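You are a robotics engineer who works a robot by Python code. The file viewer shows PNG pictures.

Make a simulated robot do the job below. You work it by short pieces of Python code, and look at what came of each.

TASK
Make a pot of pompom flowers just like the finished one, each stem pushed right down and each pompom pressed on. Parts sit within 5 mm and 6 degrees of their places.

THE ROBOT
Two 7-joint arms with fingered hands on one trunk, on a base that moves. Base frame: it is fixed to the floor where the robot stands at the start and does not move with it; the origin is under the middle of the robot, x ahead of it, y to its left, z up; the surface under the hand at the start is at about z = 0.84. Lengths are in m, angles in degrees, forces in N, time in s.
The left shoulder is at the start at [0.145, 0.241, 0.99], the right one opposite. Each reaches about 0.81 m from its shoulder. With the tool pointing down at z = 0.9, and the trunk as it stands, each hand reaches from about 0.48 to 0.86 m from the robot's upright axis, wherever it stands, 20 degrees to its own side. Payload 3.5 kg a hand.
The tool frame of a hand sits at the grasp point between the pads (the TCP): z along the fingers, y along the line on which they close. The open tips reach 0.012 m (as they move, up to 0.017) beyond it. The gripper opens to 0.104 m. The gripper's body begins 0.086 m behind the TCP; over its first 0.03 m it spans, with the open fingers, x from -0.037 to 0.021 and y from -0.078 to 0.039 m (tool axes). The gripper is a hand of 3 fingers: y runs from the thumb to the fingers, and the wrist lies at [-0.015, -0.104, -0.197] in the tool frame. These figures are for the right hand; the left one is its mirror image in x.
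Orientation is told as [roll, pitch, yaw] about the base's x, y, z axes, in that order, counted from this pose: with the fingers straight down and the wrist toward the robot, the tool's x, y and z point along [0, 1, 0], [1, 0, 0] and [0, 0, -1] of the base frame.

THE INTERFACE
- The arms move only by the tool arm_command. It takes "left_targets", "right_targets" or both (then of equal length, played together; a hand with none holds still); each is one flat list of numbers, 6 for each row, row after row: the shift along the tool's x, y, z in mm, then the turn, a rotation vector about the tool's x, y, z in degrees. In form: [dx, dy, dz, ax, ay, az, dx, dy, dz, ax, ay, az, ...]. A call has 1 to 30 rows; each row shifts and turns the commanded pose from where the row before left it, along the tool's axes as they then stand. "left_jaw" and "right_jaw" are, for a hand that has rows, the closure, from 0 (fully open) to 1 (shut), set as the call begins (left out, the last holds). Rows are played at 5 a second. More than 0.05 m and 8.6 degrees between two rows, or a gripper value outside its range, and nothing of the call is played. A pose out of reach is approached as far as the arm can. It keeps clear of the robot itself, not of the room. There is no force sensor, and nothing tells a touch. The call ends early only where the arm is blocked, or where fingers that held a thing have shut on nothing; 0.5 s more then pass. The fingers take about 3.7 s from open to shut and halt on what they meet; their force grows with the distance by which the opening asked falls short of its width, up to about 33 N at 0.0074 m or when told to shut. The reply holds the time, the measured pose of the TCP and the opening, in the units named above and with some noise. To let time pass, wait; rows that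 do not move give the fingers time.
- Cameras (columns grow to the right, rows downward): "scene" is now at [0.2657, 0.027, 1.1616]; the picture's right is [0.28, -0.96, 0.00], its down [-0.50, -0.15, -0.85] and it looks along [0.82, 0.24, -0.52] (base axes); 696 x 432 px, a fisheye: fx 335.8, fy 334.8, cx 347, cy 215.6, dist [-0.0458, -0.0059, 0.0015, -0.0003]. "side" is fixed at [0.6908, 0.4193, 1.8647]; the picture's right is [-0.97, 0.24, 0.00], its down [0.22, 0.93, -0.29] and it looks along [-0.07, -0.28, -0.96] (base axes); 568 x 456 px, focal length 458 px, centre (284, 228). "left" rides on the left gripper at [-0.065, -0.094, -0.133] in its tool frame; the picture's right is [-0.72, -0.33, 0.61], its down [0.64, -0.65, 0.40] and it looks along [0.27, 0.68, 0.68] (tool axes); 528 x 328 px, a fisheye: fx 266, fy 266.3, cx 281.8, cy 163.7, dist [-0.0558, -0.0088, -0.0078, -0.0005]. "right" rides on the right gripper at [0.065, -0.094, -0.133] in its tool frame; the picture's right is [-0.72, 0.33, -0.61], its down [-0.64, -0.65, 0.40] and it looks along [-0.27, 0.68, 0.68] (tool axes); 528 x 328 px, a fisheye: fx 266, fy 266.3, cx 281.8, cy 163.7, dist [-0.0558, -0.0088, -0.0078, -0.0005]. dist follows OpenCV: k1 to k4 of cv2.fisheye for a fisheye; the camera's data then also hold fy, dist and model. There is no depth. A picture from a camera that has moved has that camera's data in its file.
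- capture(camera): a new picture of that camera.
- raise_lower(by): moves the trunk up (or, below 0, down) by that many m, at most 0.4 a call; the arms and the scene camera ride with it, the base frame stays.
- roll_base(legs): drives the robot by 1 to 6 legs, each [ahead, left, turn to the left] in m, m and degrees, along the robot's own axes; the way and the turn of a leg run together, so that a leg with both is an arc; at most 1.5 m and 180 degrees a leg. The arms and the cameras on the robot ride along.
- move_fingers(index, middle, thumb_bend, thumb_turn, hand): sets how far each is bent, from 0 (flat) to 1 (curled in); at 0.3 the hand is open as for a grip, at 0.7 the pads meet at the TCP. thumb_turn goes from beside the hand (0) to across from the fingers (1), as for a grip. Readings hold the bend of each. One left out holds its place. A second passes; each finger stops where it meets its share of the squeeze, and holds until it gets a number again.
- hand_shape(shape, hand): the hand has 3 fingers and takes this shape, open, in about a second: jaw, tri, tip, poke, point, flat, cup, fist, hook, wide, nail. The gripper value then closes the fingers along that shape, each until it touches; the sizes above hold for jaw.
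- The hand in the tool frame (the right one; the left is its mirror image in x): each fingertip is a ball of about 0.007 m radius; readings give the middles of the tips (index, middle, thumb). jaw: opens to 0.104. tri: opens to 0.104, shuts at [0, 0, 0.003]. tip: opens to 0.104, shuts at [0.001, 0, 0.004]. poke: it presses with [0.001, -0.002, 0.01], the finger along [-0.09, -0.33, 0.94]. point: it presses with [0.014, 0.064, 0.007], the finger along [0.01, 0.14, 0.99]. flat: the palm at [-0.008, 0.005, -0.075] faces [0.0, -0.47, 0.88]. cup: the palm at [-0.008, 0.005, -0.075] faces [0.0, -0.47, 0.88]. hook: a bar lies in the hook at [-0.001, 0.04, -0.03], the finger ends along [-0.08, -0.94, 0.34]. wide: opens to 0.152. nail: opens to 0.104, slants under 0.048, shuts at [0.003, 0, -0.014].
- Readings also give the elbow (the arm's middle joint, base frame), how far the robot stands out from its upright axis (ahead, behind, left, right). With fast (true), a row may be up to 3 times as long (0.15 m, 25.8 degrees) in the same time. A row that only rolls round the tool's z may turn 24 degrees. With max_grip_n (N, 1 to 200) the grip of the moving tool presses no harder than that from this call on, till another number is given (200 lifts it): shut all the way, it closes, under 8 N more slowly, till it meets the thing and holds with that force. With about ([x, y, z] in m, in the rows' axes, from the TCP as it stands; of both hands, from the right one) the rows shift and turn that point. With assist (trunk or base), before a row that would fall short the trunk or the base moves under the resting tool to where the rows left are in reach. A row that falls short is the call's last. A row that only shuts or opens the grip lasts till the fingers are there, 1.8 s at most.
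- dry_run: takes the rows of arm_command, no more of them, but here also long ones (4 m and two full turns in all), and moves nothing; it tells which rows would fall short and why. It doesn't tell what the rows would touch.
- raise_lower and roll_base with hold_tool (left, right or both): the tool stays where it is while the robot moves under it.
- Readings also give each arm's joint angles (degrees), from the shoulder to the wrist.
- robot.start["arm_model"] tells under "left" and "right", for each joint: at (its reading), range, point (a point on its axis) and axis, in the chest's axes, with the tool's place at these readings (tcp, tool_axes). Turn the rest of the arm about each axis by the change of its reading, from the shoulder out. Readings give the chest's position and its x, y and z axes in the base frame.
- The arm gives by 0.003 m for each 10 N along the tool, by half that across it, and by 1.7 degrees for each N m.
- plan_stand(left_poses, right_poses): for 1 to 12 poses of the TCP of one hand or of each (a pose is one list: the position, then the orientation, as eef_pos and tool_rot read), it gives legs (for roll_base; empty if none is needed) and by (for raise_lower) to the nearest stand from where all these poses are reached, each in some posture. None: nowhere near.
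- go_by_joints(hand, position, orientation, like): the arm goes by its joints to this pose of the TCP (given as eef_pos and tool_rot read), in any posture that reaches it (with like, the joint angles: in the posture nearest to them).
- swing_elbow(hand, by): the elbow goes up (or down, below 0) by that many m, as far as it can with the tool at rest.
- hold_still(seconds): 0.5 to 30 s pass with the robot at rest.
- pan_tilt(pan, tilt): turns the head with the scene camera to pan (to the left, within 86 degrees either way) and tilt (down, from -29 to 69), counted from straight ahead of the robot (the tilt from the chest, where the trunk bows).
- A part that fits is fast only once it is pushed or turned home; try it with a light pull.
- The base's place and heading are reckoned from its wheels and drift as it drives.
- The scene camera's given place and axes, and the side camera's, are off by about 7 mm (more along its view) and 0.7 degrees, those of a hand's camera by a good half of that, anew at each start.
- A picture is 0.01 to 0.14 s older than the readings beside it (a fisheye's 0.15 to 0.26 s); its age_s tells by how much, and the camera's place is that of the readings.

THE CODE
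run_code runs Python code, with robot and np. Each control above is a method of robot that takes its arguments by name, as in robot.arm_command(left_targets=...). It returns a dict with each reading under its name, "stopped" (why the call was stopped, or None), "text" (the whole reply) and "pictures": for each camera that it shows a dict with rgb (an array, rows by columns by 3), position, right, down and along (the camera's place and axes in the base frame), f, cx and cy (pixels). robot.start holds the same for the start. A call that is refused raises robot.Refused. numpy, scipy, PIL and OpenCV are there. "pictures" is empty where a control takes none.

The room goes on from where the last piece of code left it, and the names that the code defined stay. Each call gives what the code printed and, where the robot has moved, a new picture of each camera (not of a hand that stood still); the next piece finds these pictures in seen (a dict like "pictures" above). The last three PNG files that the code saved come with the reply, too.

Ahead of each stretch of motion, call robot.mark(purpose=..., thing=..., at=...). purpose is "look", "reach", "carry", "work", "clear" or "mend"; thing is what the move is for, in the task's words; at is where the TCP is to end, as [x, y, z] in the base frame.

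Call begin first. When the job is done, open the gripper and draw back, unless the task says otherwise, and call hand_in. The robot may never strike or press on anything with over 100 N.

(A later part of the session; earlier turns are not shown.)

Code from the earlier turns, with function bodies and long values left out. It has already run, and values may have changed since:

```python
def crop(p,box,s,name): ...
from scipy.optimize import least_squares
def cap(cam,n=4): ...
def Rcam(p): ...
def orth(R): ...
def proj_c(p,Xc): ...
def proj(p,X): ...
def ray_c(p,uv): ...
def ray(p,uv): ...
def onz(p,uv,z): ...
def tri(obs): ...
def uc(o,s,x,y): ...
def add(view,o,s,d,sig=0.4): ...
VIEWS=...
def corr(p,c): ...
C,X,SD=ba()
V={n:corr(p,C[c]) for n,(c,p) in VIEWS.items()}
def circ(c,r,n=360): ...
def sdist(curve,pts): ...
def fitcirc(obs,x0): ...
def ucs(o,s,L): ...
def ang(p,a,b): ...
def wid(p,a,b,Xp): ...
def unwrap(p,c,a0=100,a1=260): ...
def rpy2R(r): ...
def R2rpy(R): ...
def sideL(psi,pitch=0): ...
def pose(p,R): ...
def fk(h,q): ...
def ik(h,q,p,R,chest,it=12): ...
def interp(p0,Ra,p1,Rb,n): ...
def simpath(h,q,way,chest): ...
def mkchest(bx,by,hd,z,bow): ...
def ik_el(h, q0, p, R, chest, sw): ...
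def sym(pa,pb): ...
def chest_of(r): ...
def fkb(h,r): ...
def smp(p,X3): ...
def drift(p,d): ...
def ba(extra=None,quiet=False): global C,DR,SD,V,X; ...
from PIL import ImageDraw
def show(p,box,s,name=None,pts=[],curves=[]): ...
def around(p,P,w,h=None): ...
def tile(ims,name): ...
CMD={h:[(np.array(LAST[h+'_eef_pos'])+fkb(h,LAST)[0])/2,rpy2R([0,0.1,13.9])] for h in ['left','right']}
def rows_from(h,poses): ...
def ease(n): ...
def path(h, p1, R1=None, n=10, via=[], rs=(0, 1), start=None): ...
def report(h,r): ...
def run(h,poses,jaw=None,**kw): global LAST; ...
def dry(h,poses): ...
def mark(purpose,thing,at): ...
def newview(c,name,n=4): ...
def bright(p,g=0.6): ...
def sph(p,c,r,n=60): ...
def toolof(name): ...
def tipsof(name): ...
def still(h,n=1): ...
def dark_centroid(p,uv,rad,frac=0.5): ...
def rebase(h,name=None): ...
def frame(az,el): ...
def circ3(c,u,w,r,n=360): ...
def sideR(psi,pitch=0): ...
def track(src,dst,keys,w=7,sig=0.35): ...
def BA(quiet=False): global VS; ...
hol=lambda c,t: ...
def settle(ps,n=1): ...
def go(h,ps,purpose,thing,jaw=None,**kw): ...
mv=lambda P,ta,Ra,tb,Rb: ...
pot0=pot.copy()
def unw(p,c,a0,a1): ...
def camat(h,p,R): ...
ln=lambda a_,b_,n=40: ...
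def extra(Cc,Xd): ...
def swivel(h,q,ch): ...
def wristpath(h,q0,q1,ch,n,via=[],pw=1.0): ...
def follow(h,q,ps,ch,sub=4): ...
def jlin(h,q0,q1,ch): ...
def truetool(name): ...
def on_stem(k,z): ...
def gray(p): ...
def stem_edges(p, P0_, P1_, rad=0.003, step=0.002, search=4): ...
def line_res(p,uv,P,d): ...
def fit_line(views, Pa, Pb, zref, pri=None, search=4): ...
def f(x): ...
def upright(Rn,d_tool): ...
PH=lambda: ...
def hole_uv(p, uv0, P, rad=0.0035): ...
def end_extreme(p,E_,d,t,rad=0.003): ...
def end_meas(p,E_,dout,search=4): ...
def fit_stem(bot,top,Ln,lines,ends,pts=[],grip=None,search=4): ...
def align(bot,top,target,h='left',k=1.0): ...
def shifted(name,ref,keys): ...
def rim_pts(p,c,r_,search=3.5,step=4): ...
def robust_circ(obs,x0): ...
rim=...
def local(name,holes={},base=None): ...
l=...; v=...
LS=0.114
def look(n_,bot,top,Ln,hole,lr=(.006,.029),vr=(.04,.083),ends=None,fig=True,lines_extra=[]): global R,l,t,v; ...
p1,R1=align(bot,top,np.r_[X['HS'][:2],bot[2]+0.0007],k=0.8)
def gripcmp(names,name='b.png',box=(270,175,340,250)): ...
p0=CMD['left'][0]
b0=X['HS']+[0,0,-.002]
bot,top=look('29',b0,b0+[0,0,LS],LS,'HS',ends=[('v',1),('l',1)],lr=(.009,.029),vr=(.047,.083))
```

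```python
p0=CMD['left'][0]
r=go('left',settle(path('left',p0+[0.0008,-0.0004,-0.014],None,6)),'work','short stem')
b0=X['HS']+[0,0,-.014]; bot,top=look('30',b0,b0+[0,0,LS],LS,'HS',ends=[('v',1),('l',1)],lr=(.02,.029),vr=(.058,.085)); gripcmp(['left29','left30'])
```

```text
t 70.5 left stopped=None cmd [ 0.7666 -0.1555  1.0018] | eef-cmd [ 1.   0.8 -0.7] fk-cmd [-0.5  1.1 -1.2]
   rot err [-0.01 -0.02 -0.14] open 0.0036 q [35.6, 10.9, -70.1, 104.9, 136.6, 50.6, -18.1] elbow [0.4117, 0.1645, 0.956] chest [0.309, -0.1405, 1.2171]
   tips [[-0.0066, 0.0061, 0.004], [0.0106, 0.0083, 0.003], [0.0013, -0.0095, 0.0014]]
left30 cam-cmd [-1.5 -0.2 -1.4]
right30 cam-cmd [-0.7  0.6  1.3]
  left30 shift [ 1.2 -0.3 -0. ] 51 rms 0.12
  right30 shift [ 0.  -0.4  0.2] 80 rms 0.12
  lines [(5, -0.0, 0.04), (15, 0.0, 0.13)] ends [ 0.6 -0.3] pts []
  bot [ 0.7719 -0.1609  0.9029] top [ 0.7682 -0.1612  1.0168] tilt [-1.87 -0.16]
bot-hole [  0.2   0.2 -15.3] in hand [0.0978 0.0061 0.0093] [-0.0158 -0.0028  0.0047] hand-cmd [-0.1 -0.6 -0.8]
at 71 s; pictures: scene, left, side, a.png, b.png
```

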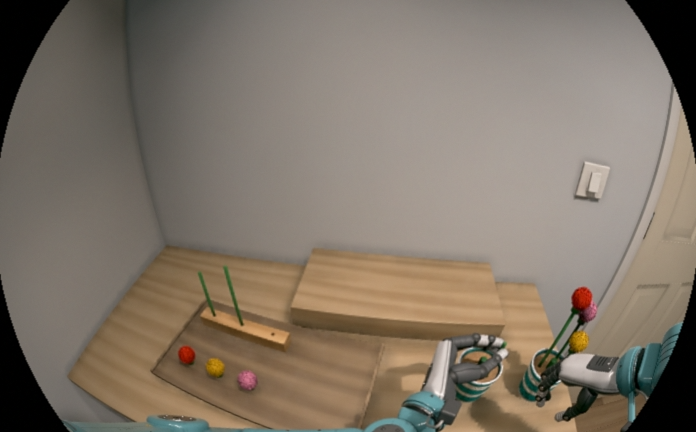

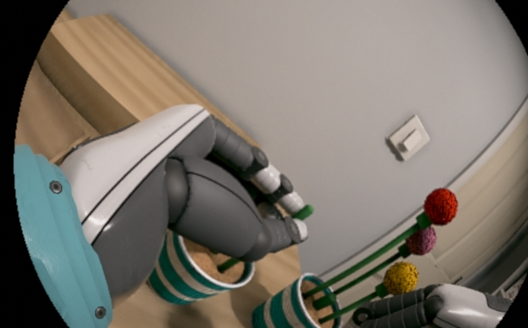

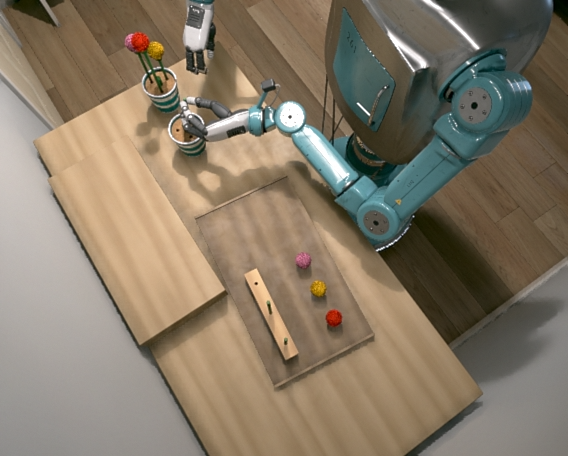

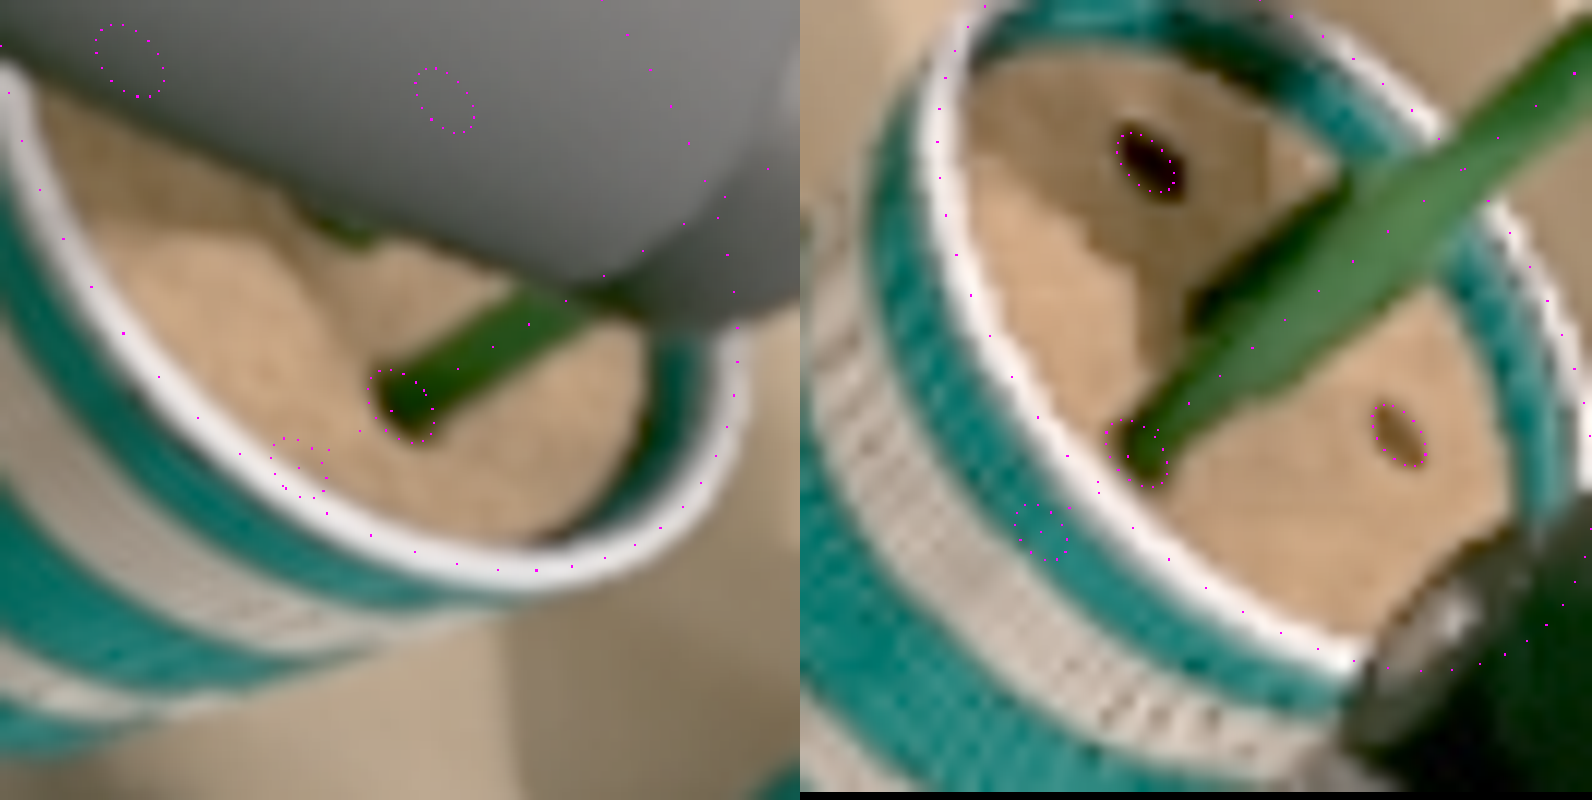

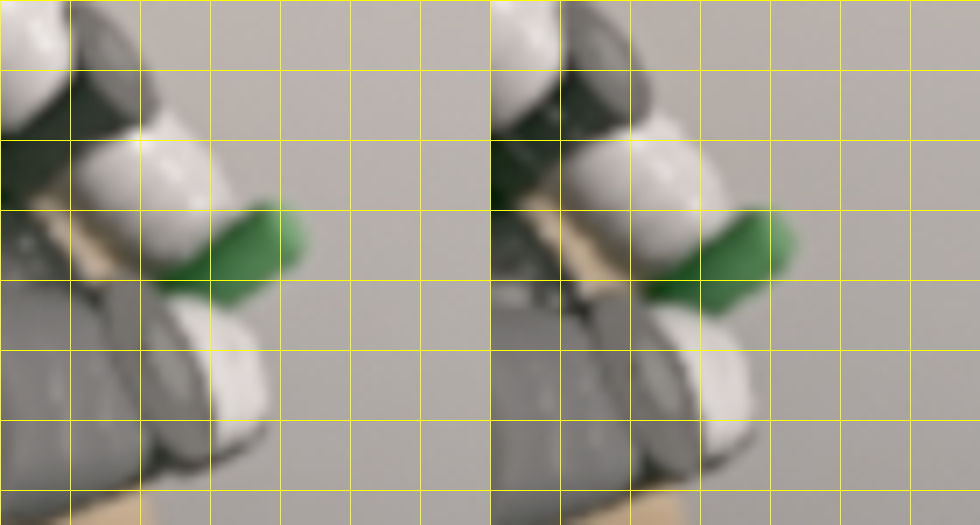

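```python
p0=CMD['left'][0]
r=go('left',settle(path('left',p0+[0.0024,0.0003,-0.014],None,6,via=[p0+[0.0024,0.0003,-0.003]])),'work','short stem')
b0=X['HS']+[0,0,-.028]; bot,top=look('31',b0,b0+[0,0,LS],LS,'HS',ends=[('v',1),('l',1)],lr=(.105,.112),vr=(.07,.087),fig=False); gripcmp(['left30','left31'])
show(bright(v,.8),(250,40,380,155),9,'a.png',curves=[ln(X['HS'],X['HS']+[0,0,.084],22)])
```

```text
t 72.0 left stopped=None cmd [ 0.769  -0.1552  0.9878] | eef-cmd [-0.1 -0.6  0.7] fk-cmd [-0.4 -0.2 -0.2]
   rot err [-0.09 -0.09 -0.13] open 0.003 q [34.7, 10.5, -70.1, 102.2, 134.0, 48.6, -15.6] elbow [0.4088, 0.1603, 0.9535] chest [0.3088, -0.1405, 1.2172]
   tips [[-0.0066, 0.0061, 0.004], [0.0108, 0.0082, 0.004], [0.0001, -0.0103, 0.0029]]
left31 cam-cmd [-1.6 -0.5  0.1]
right31 cam-cmd [-0.9  0.6  1.4]
  left31 shift [ 1.  -0.3 -0.1] 48 rms 0.27
  right31 shift [ 0.3 -0.4 -0.1] 80 rms 0.12
  lines [(4, -0.0, 0.04), (6, 0.03, 0.26)] ends [ 1.  -0.6] pts []
  bot [ 0.7705 -0.1646  0.8902] top [ 0.7712 -0.1617  1.0042] tilt [0.32 1.45]
bot-hole [ -1.2  -3.5 -27.9] in hand [0.0983 0.0012 0.0094] [-0.0155 -0.0022  0.0052] hand-cmd [-0.3 -1.3  0.9]
at 72 s; pictures: scene, left, side, b.png, a.png
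```

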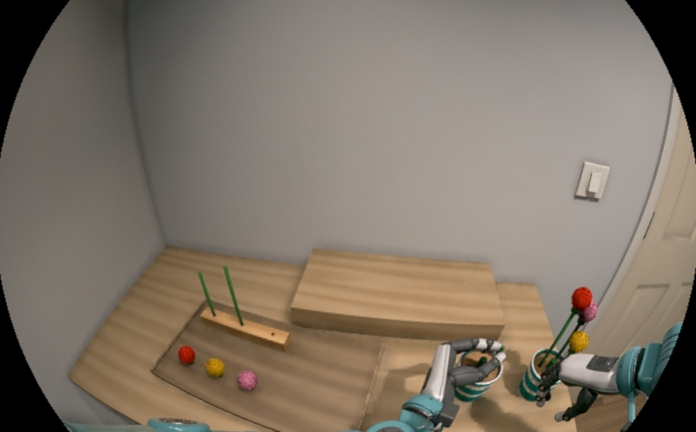

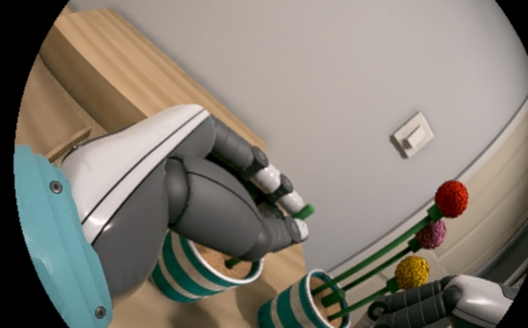

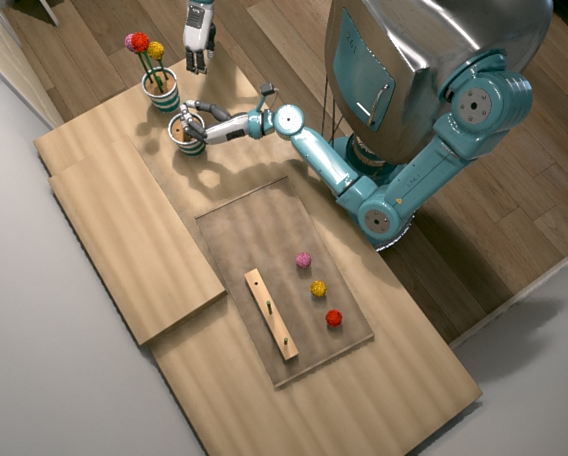

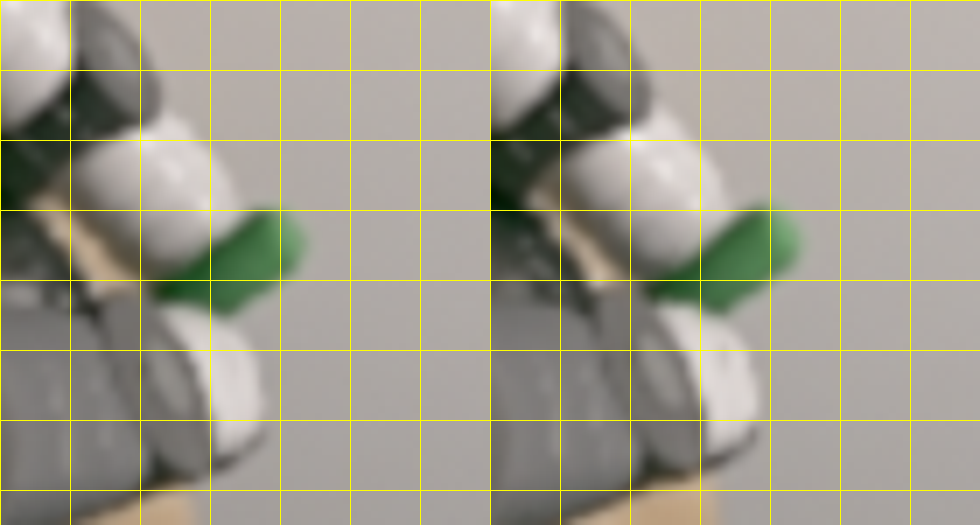

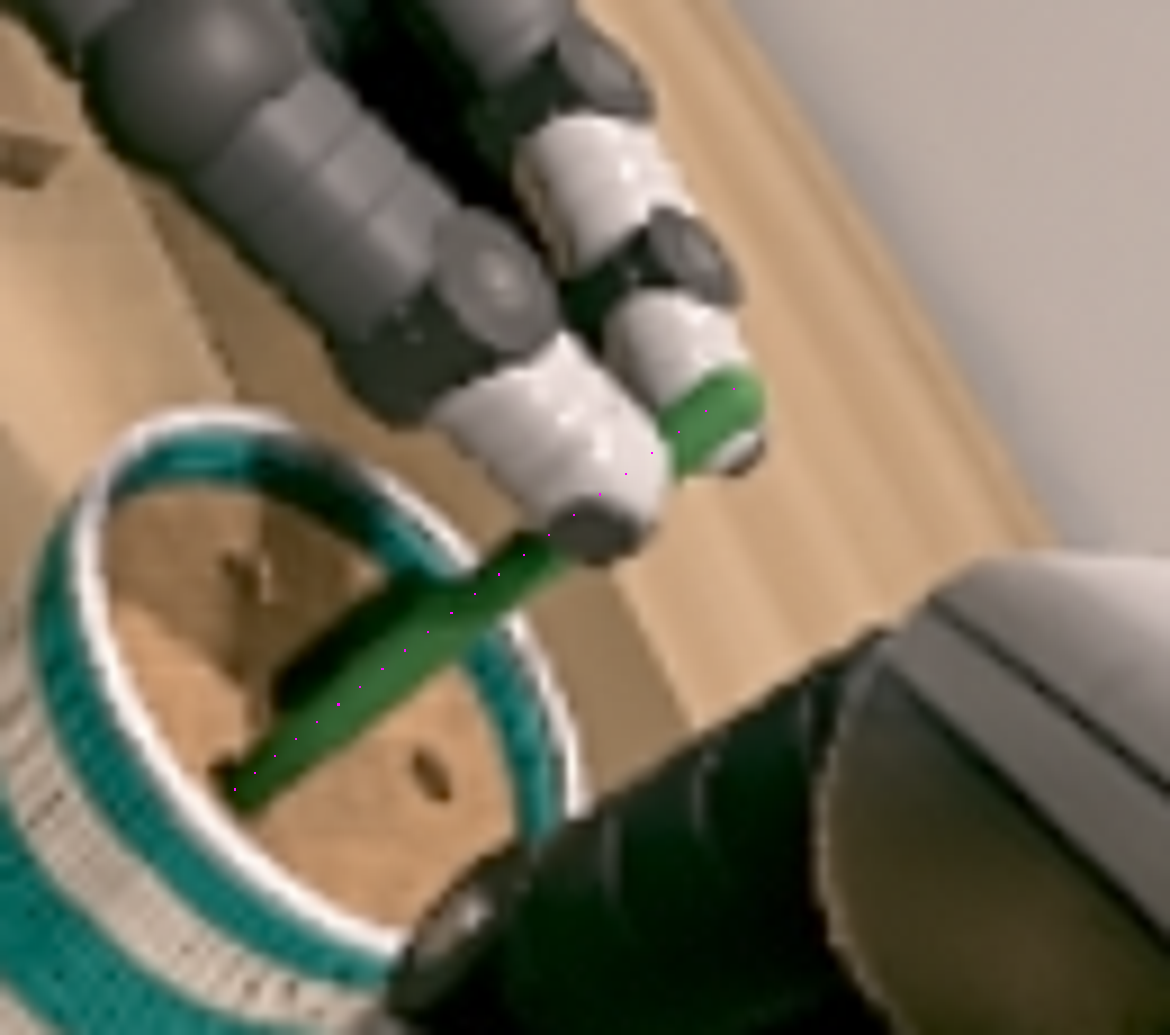

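```python
fl,e=fitcirc([(V['scene1'],ucs(around(corr(VIEWS['scene1'][1],C['scene']),[.7867,-.1315,.9305],45)[:2],6,[(90,295),(170,280),(260,305),(320,360),(345,420)]))],[pot0[0],pot0[1],.889,.033]) if False else (None,None)
tile([show(bright(V[k],.7),around(V[k],pot0[:3],42),7,curves=[circ([pot0[0],pot0[1],z],.0325,60) for z in (0.888,)]+[circ(pot0[:3],pot0[3],60)]) for k in ['scene1','right0']],'c.png')
p0=CMD['left'][0]
r=go('left',settle(path('left',p0+[0.0,0.0004,-0.004],None,3)),'work','short stem')
def topof(n_,P):
    global l,v
    newview('left','left'+n_); newview('right','right'+n_); l,v=local('left'+n_),local('right'+n_); up=np.array([0,0,1.]); P=np.array(P,float)
    for it in range(2):
        D=[(q,stem_edges(q,P-up*.008,P-up*.002,step=.001)) for q in (l,v)]; EM=[(q,end_meas(q,P,up,5 if it==0 else 2)) for q in (l,v)]; P0_=P.copy()
        so=least_squares(lambda x:np.concatenate([line_res(q,e[:,:2],x,up)/.5 for q,e in D if len(e)]+[[(end_extreme(q,x,up,m[0])-m[1])/.4] for q,m in EM]+[(x-P0_)/[.001,.001,.005]]),P,x_scale=.001,loss='soft_l1'); P=so.x
    print('top',P.round(4),'over plug %.1f'%((P[2]-X['HS'][2])*1e3),so.fun[-5:-3].round(1),[len(e) for _,e in D]); return P
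tp=topof('32',top-[0,0,.002]); gripcmp(['left31','left32'])
show(bright(v,.8),(250,40,380,155),9,'a.png',curves=[ln(X['HS'],X['HS']+[0,0,.084],22)])
```

```text
t 73.3 left stopped=stopped in row 4 (left hand): the held thing left the tool; the commanded pose is now the measured one cmd [ 0.769  -0.1548  0.9838] | eef-cmd [-0.6  0.3 -1.1] fk-cmd [-0.7 -0.7 -1.9]
   rot err [ 0.04 -0.24  0.17] open 0.0 q [34.3, 10.5, -70.2, 101.5, 133.2, 48.1, -14.9] elbow [0.4078, 0.1603, 0.9515] chest [0.309, -0.1405, 1.2171]
   tips [[-0.0061, 0.0034, 0.0038], [0.0104, 0.0038, 0.0043], [0.0005, -0.0073, 0.0031]]
clock: 73.3
left_eef_pos: [0.7684, -0.1545, 0.9827]
left_tool_rot: [-88.7, 2.9, 40.3]
left_opening: 0.0
left_shape: jaw
left_bend: [0.7, 0.71, 0.7, 1.0]
left_fingertips: [[-0.0061, 0.0034, 0.0038], [0.0104, 0.0038, 0.0043], [0.0005, -0.0073, 0.0031]]
left_joint angles: [34.3, 10.5, -70.2, 101.5, 133.2, 48.1, -14.9]
left_elbow: [0.4078, 0.1603, 0.9515]
right_eef_pos: [0.7076, -0.2772, 0.9711]
right_tool_rot: [0.0, 0.0, 55.9]
right_opening: 0.0253
right_shape: jaw
right_bend: [0.6, 0.6, 0.6, 1.0]
right_fingertips: [[0.0066, 0.0197, 0.0048], [-0.0108, 0.0201, 0.0036], [0.0003, -0.0212, 0.0031]]
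right_joint angles: [88.2, 76.7, -91.6, 134.2, 68.9, -49.1, 21.3]
right_elbow: [0.5494, -0.6235, 1.2014]
left joints allow a turn about the tool's z of: [360.0, -30.0]
trunk travel left (down, up): [-0.312, 0.442]
robot x, y, heading: [0.2677, -0.1519, 13.9]
stands out: [0.515, 0.24, 0.327, 0.591]
chest position: [0.309, -0.1405, 1.2171]
chest axes: [[0.9639, 0.2384, -0.1182], [-0.2401, 0.9707, 0.0], [0.1147, 0.0284, 0.993]]
head pan, tilt: [16.2, 31.5]
stopped in row 4 (left hand): the held thing left the tool; the commanded pose is now the measured one
rebased [[ 0.7684 -0.1545  0.9827]
 [ 0.7683 -0.1555  0.9819]] [-88.7   2.9  40.3]
Traceback (most recent call last):
  File "code61", line 5, in <module>
    r=go('left',settle(path('left',p0+[0.0,0.0004,-0.004],None,3)),'work','short stem')
  File "code27", line 7, in go
    if r['stopped']: rebase(h); raise RuntimeError('stopped')
                                ^^^^^^^^^^^^^^^^^^^^^^^^^^^^^
RuntimeError: stopped
at 73 s; pictures: scene, left, side, c.png
```

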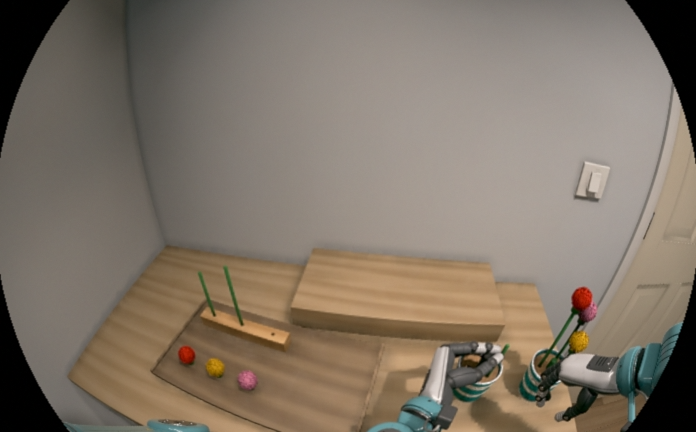

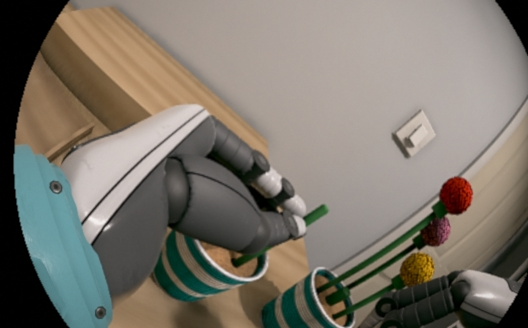

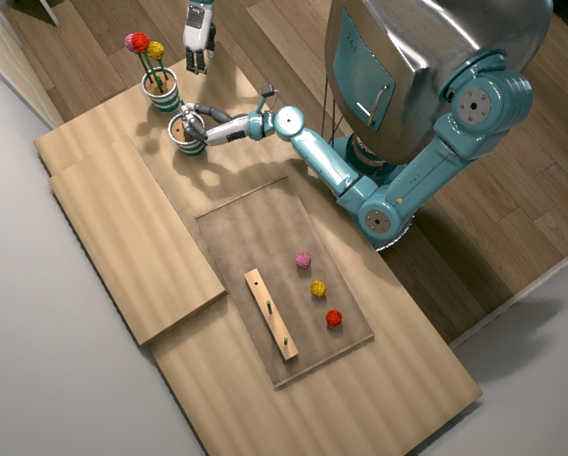

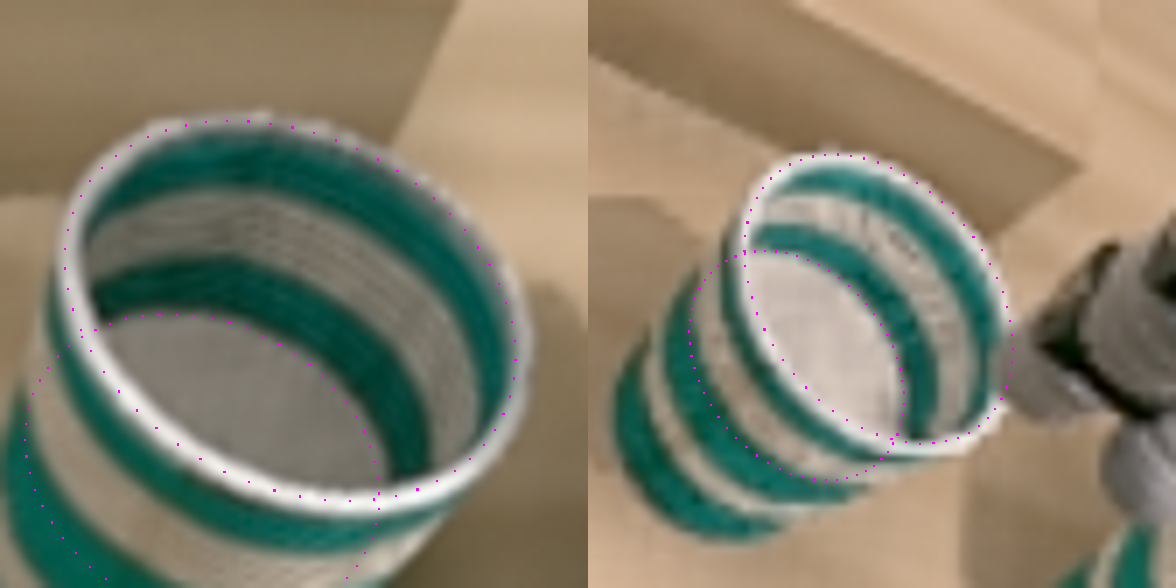

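```python
newview('left','left32'); newview('right','right32'); s=newview('side','side32')
vref=v
l,v=local('left32'),local('right32'); local('side32'); local('side25')
cv=[ln(X['HS'],X['HS']+[0,0,.084],22),circ(rim[:3],rim[3],60)]+[circ(X[k],.0035,16) for k in ['HS','HL','HM']]
show(bright(dict(vref,rgb=v['rgb'],rgbf=v['rgbf']),.8),(250,40,380,155),9,'a.png',curves=cv)
show(bright(V['left32'],.8),(140,180,340,310),6,'b.png',curves=cv)
```

```text
left32 cam-cmd [0.2 0.8 0. ]
right32 cam-cmd [-0.7  0.6  1.3]
  left32 shift [ 0.4 -0.9  0.4] 45 rms 0.22
  right32 shift [ 0.2 -0.2  0. ] 81 rms 0.15
  side32 shift [ 0.1 -0.3 -0.1] 88 rms 0.15
  side25 shift [ 0.1 -0.3 -0.2] 83 rms 0.15
at 73 s; pictures: a.png, b.png
```

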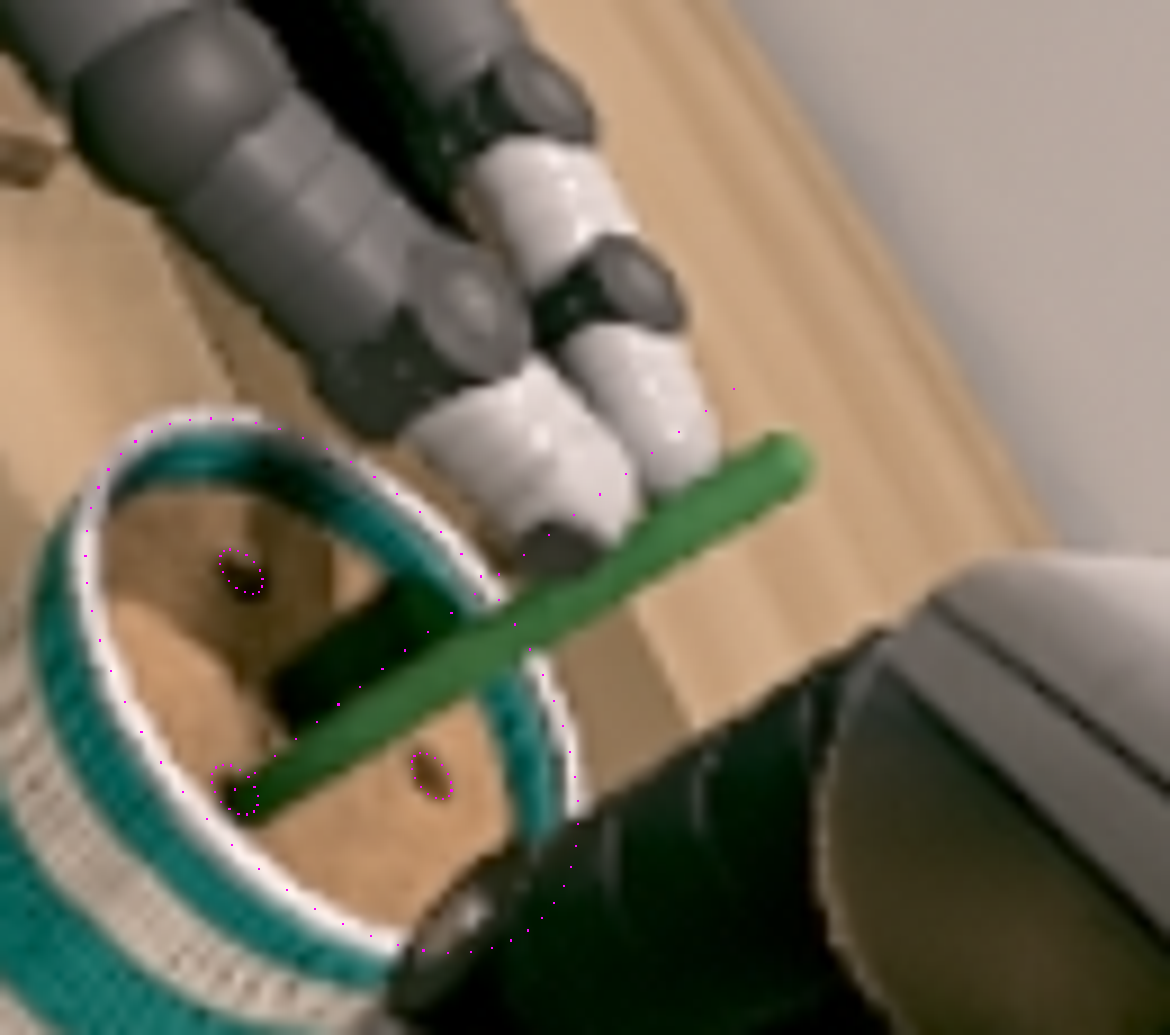

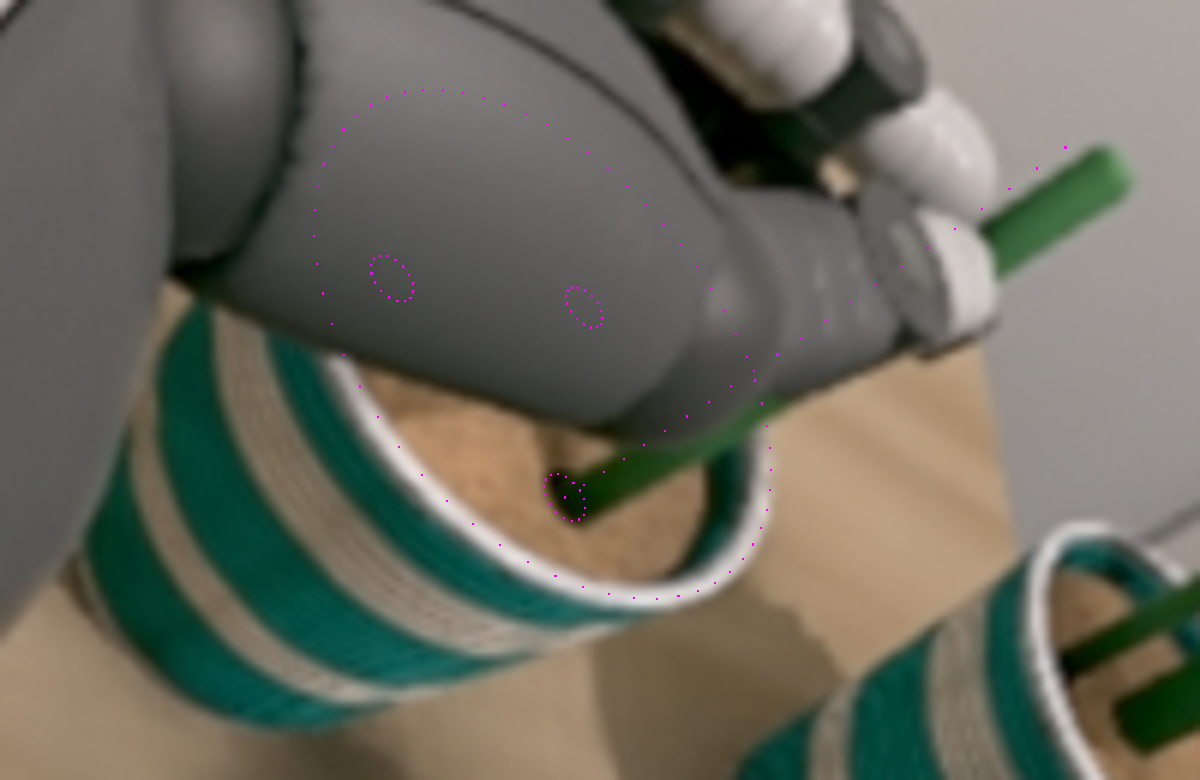

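```python
def standing(n_,hole,top,lines,new=True,search=6):
    global l,v
    if new: newview('left','left'+n_); newview('right','right'+n_)
    l,v=local('left'+n_),local('right'+n_); cam={'l':l,'v':v}; top=np.array(top,float); b=X[hole].copy()
    for it in range(2):
        d=(top-b)/np.linalg.norm(top-b); sr=search if it==0 else 2.5
        D=[(cam[c],stem_edges(cam[c],top-d*a_,top-d*b_,step=.0015,search=sr)) for c,a_,b_ in lines]; EM=[(q,end_meas(q,top,d,sr)) for q in (l,v)]; t0=top.copy()
        def f(x):
            bb=np.r_[x[3:],X[hole][2]]; dd=(x[:3]-bb)/np.linalg.norm(x[:3]-bb)
            return np.concatenate([line_res(q,e[:,:2],bb,dd)/(.2*np.sqrt(max(len(e)/4,1))) for q,e in D if len(e)]+[(x[3:]-X[hole][:2])/.0005,(x[:3]-t0)/.005]+[[(end_extreme(q,x[:3],dd,m[0])-m[1])/.4] for q,m in EM])
        so=least_squares(f,np.r_[top,b[:2]],x_scale=.001,loss='soft_l1'); top=so.x[:3]; b=np.r_[so.x[3:],X[hole][2]]
    print('top',top.round(4),'length over plug %.1f'%(np.linalg.norm(top-b)*1e3),'tilt',np.degrees((top-b)[:2]/(top-b)[2]).round(1),'foot',((b-X[hole])*1e3).round(1),so.fun[-2:].round(1),[len(e) for _,e in D]); return top
t0=tri([(l,uc((140,180),6,1115,168)),(v,uc((250,40),9,790,458))])[0]
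tp=standing('31','HS',top,[('l',.002,.007),('v',.002,.04)],new=False)
tp=standing('32','HS',t0,[('l',.003,.014),('v',.003,.04)],new=False)
mark('clear','short stem',CMD['left'][0]); r=run('left',still('left',4),jaw=0.85)
tp=standing('33','HS',(tp+X['HS']+[0,0,.085])/2,[('l',.003,.012),('v',.003,.04)],search=8)
cv=[ln(X['HS'],X['HS']+[0,0,.084],22)]
tile([show(bright(l,.8),(220,170,340,290),7,curves=cv,pts=[tp]),show(bright(v,.8),(260,60,355,155),9,curves=cv,pts=[tp])],'a.png')
```

```text
left31 shift [ 1.  -0.3 -0.1] 48 rms 0.27
  right31 shift [ 0.3 -0.4 -0.1] 80 rms 0.12
top [ 0.7718 -0.162   1.0041] length over plug 85.9 tilt [-0.  -0.5] foot [ 0.1 -0.2  0. ] [-0.4  0.7] [3, 14]
  left32 shift [ 0.4 -0.9  0.4] 45 rms 0.22
  right32 shift [ 0.2 -0.2  0. ] 81 rms 0.15
top [ 0.7769 -0.169   1.0037] length over plug 85.9 tilt [ 3.2 -4.2] foot [ 0.4 -1.7  0. ] [ 0.2 -0.3] [7, 14]
t 74.8 left stopped=None cmd [ 0.7684 -0.155   0.9823] | eef-cmd [0.  0.5 0.4] fk-cmd [ 0.1  0.3 -0.7]
   rot err [-0.06  0.08 -0.3 ] open 0.0142 q [34.3, 10.6, -70.2, 101.5, 133.1, 48.1, -14.9] elbow [0.4078, 0.1603, 0.9515] chest [0.309, -0.1405, 1.2171]
   tips [[-0.0063, 0.0149, 0.0042], [0.0111, 0.0132, 0.004], [-0.0001, -0.0148, 0.0034]]
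left33 cam-cmd [ 0.2  0.8 -0.1]
right33 cam-cmd [-0.7  0.6  1.3]
  left33 shift [ 0.4 -1.   0.5] 40 rms 0.19
  right33 shift [-0.3 -0.7  0.6] 78 rms 0.3
top [ 0.7755 -0.1686  1.0038] length over plug 85.9 tilt [ 2.3 -3.8] foot [ 0.4 -1.9  0. ] [ 0.3 -0.6] [6, 18]
at 75 s; pictures: scene, left, side, a.png
```

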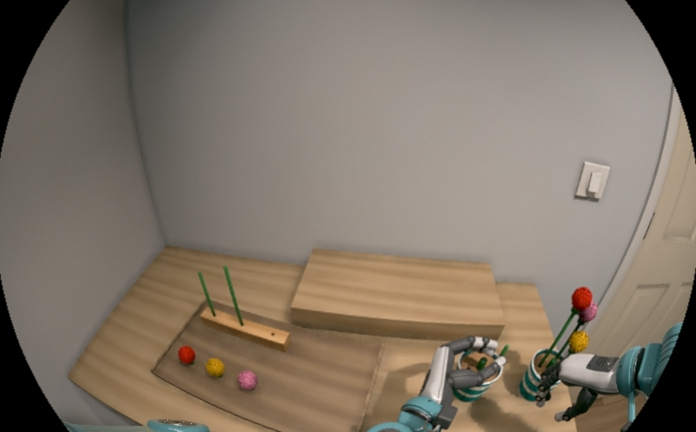

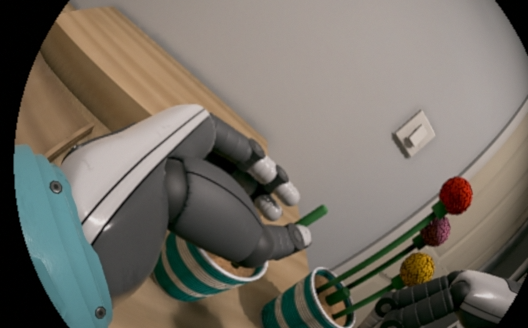

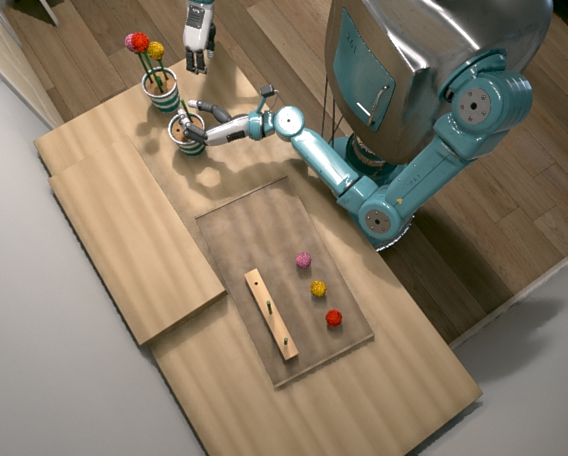

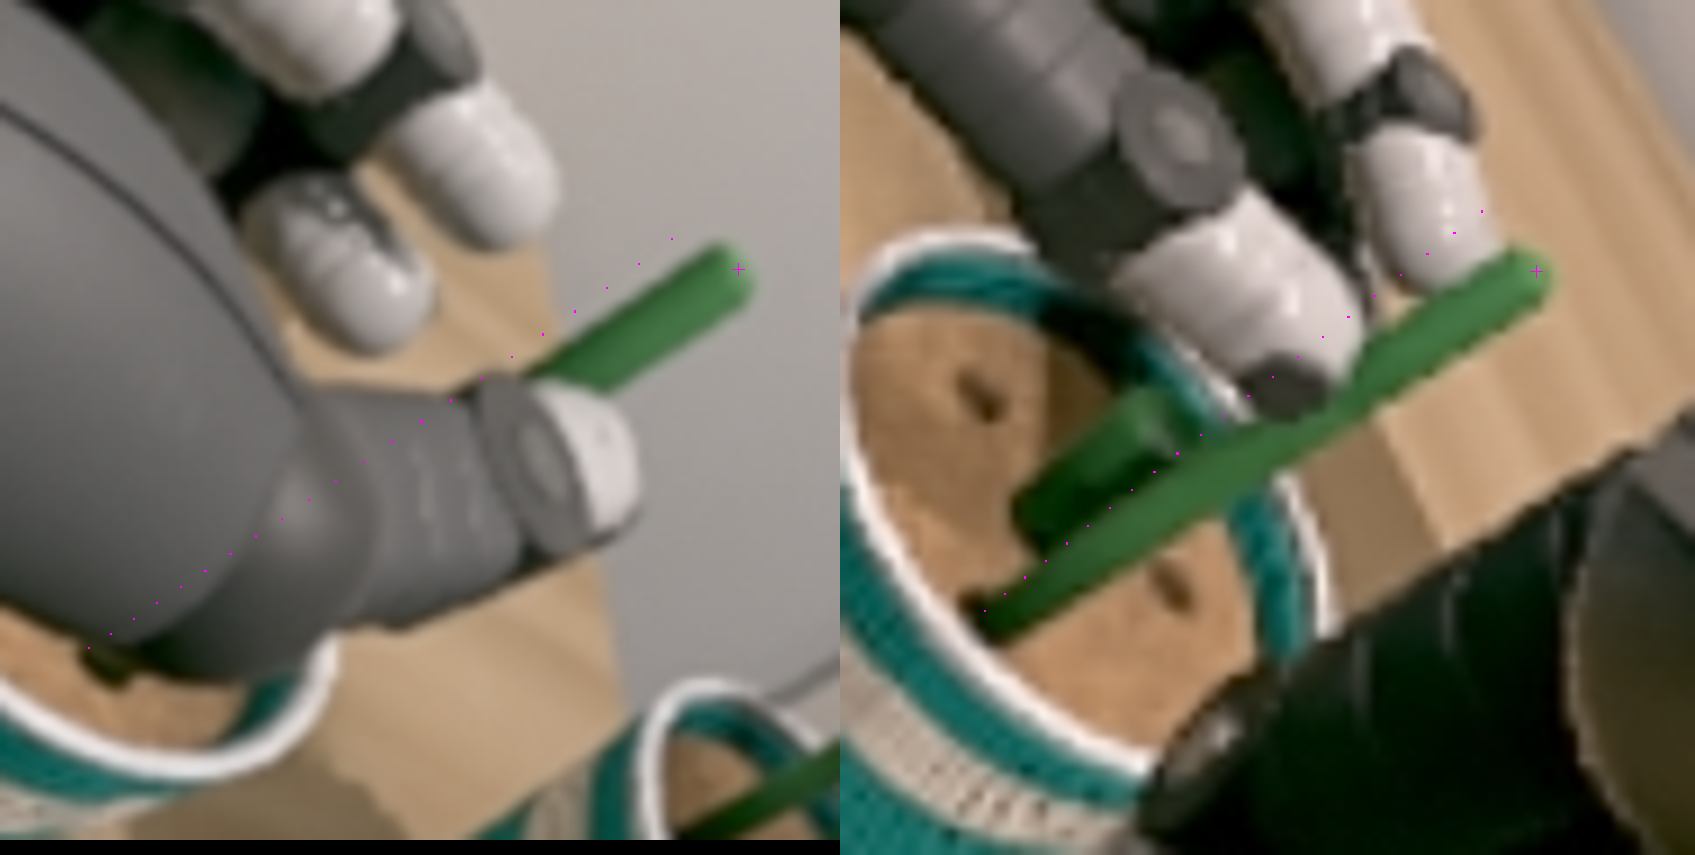

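```python
def toolpose(n_):
    t,R=toolof('left'+n_); return t+l['position']-V['left'+n_]['position'],R
t,R=toolpose('33'); err=t-CMD['left'][0]; print(err)
b=X['HS']+[0.0004,-0.0017,0]; zg=0.984; Pg=b+(tp-b)*(zg-b[2])/(tp[2]-b[2])
GS=np.array([0,-0.001,0.0018]); Rc=CMD['left'][1]
r=go('left',path('left',Pg-Rc@GS-err*0.5,Rc,4),'mend','short stem')
r=run('left',still('left',1),jaw=1.0,max_grip_n=14)
pu=np.r_[X['HS'][:2],zg]-Rc@GS-err*0.5
r=go('left',settle(path('left',pu,Rc,4)),'mend','short stem')
tp=standing('34','HS',X['HS']+[0,0,.086],[('l',.002,.010),('v',.002,.04)]); t,R=toolpose('34'); print('in hand',((tp-t)@R).round(4))
def fig(hole,tp,h):
    cv=[ln(X[hole],X[hole]+[0,0,h],22)]
    tile([show(bright(l,.8),(220,170,340,290),7,curves=cv,pts=[tp]),show(bright(v,.8),around(v,tp-[0,0,.025],46),9,curves=cv,pts=[tp])],'a.png')
fig('HS',tp,.084)
```

```text
[ 0.00045286 -0.00084433  0.0005392 ]
t 75.9 left stopped=None cmd [ 0.7741 -0.1648  0.9837] | eef-cmd [-1.5 -0.4  0.2] fk-cmd [-0.1  0.3  0.2]
   rot err [-0.14  0.01 -0.29] open 0.0142 q [34.9, 8.5, -70.2, 99.6, 133.2, 48.2, -15.1] elbow [0.414, 0.1491, 0.9536] chest [0.309, -0.1404, 1.2171]
   tips [[-0.0063, 0.0149, 0.0042], [0.0111, 0.0132, 0.004], [-0.0001, -0.0148, 0.0034]]
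t 77.0 left stopped=None cmd [ 0.7741 -0.1648  0.9837] | eef-cmd [-1.5 -0.2 -0. ] fk-cmd [-0.1  0.2  0.2]
   rot err [-0.06  0.08 -0.3 ] open 0.0 q [34.9, 8.5, -70.2, 99.6, 133.2, 48.2, -15.1] elbow [0.414, 0.1491, 0.9536] chest [0.309, -0.1405, 1.2171]
   tips [[-0.0063, 0.0051, 0.0036], [0.0108, 0.0028, 0.0031], [-0.0002, -0.0038, 0.0022]]
t 78.2 left stopped=None cmd [ 0.7711 -0.1586  0.9837] | eef-cmd [1.6 0.7 0.4] fk-cmd [ 0.7 -0.2  0.2]
   rot err [-0.06  0.08 -0.3 ] open 0.0 q [34.6, 9.6, -70.0, 100.7, 133.3, 48.1, -15.2] elbow [0.4088, 0.1558, 0.9498] chest [0.309, -0.1406, 1.2171]
   tips [[-0.0047, 0.0049, 0.0037], [0.0108, 0.0028, 0.0031], [0.0011, -0.0029, 0.0017]]
left34 cam-cmd [0.4 0.1 1.1]
right34 cam-cmd [-0.8  0.5  1.3]
  left34 shift [ 7.2 -6.3 -6.1] 47 rms 0.23
  right34 shift [-0.5 -5.3  1. ] 96 rms 0.37
top [ 0.7509 -0.1668  1.0126] length over plug 96.8 tilt [-12.5  -3.5] foot [-0.1  0.1  0. ] [ 0.1 -0.1] [0, 4]
in hand [-0.0323 -0.0237 -0.0175]
at 78 s; pictures: scene, left, side, a.png
```

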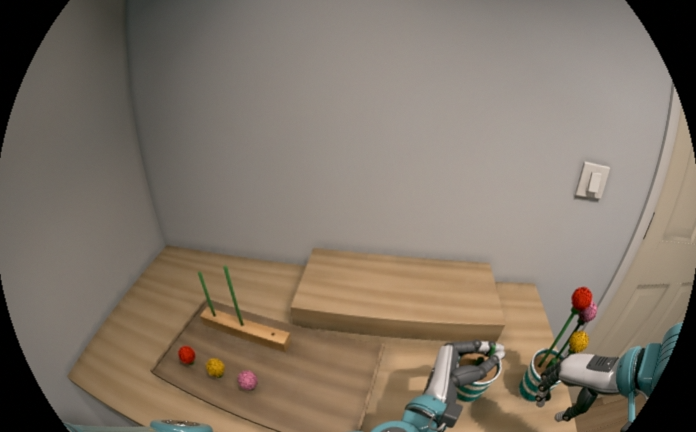

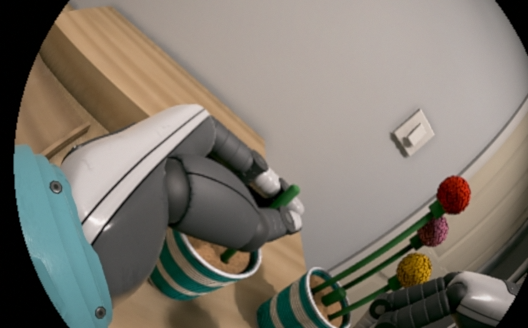

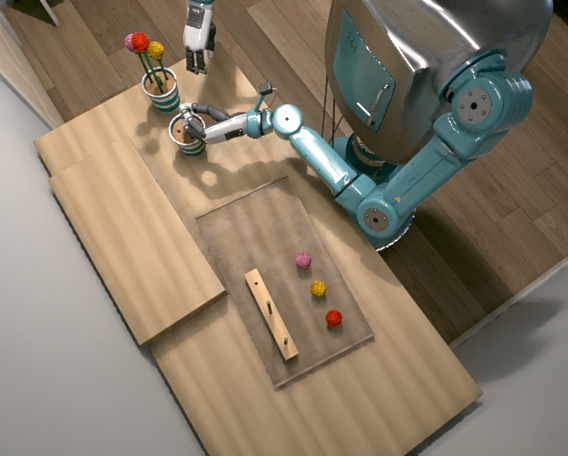

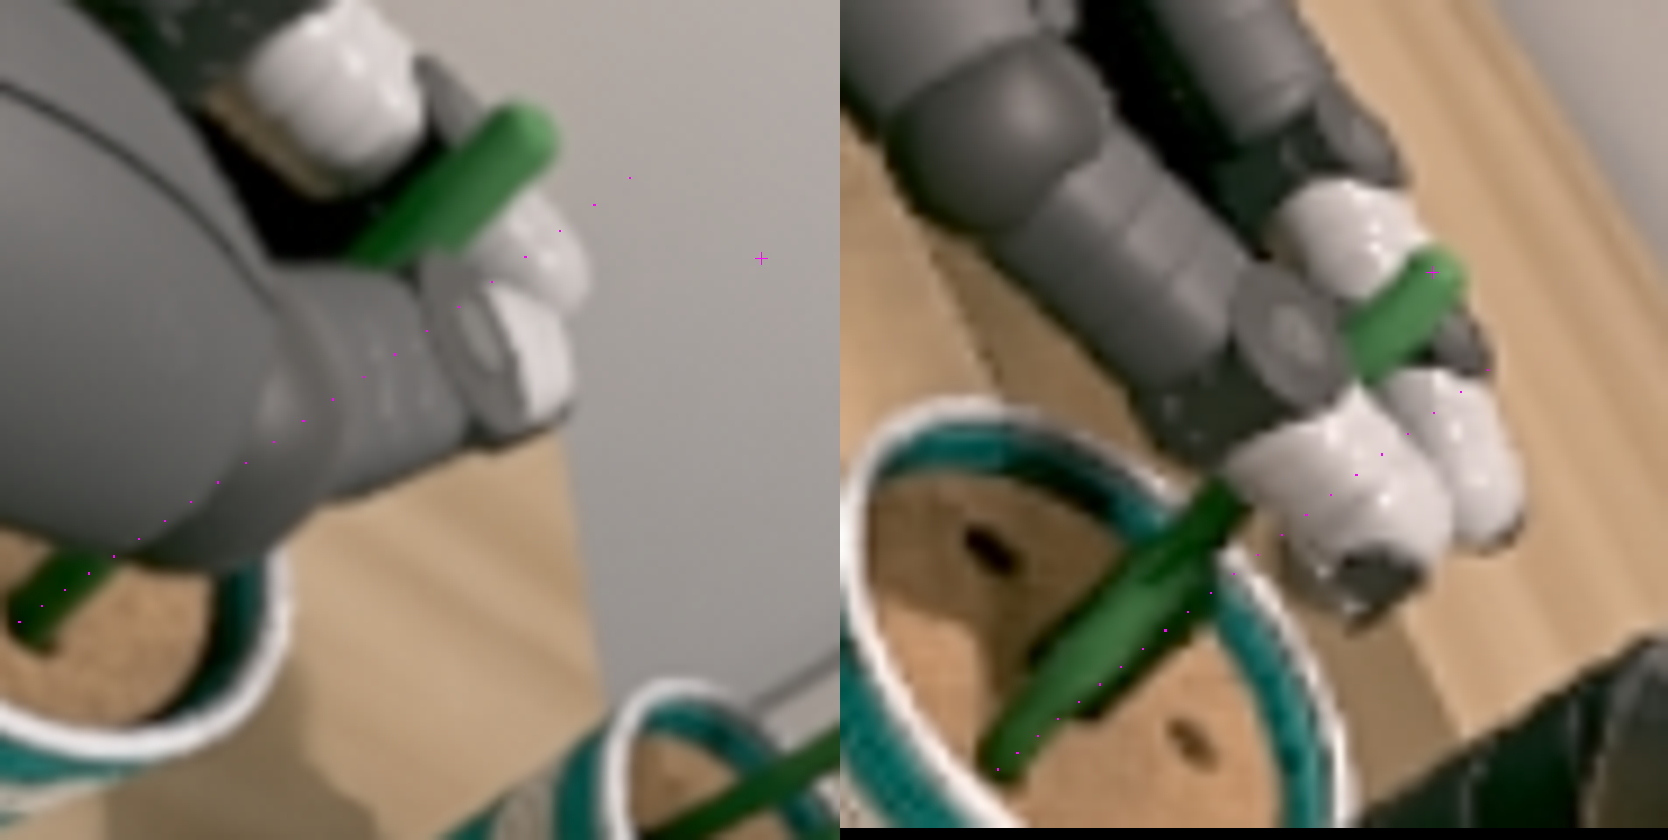

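```python
s=newview('side','side34')
tile([show(bright(V[k],.8),(220,60,350,180),6,curves=[circ(rim[:3],rim[3],60),circ([rim[0],rim[1],.838],.029,60)]) for k in ('right33','right34')],'a.png')
tile([show(V[k],around(s,rim[:3],40),9,curves=[circ(rim[:3],rim[3],60),circ([rim[0],rim[1],.838],.029,60)]) for k in ('side32','side34')],'b.png')
l,v=V['left34'],V['right34']
print(tri([(l,(293.5,190.5)),(v,uc(around(local('right34'),tp-[0,0,.025],46)[:2],9,1437-840,272))]))
```

```text
right34 shift [-0.5 -5.3  1. ] 96 rms 0.37
(array([ 0.76536567, -0.14669899,  1.00260373]), [array([ 0.27, -0.36]), array([-0.6 ,  0.39])])
at 78 s; pictures: a.png, b.png
```

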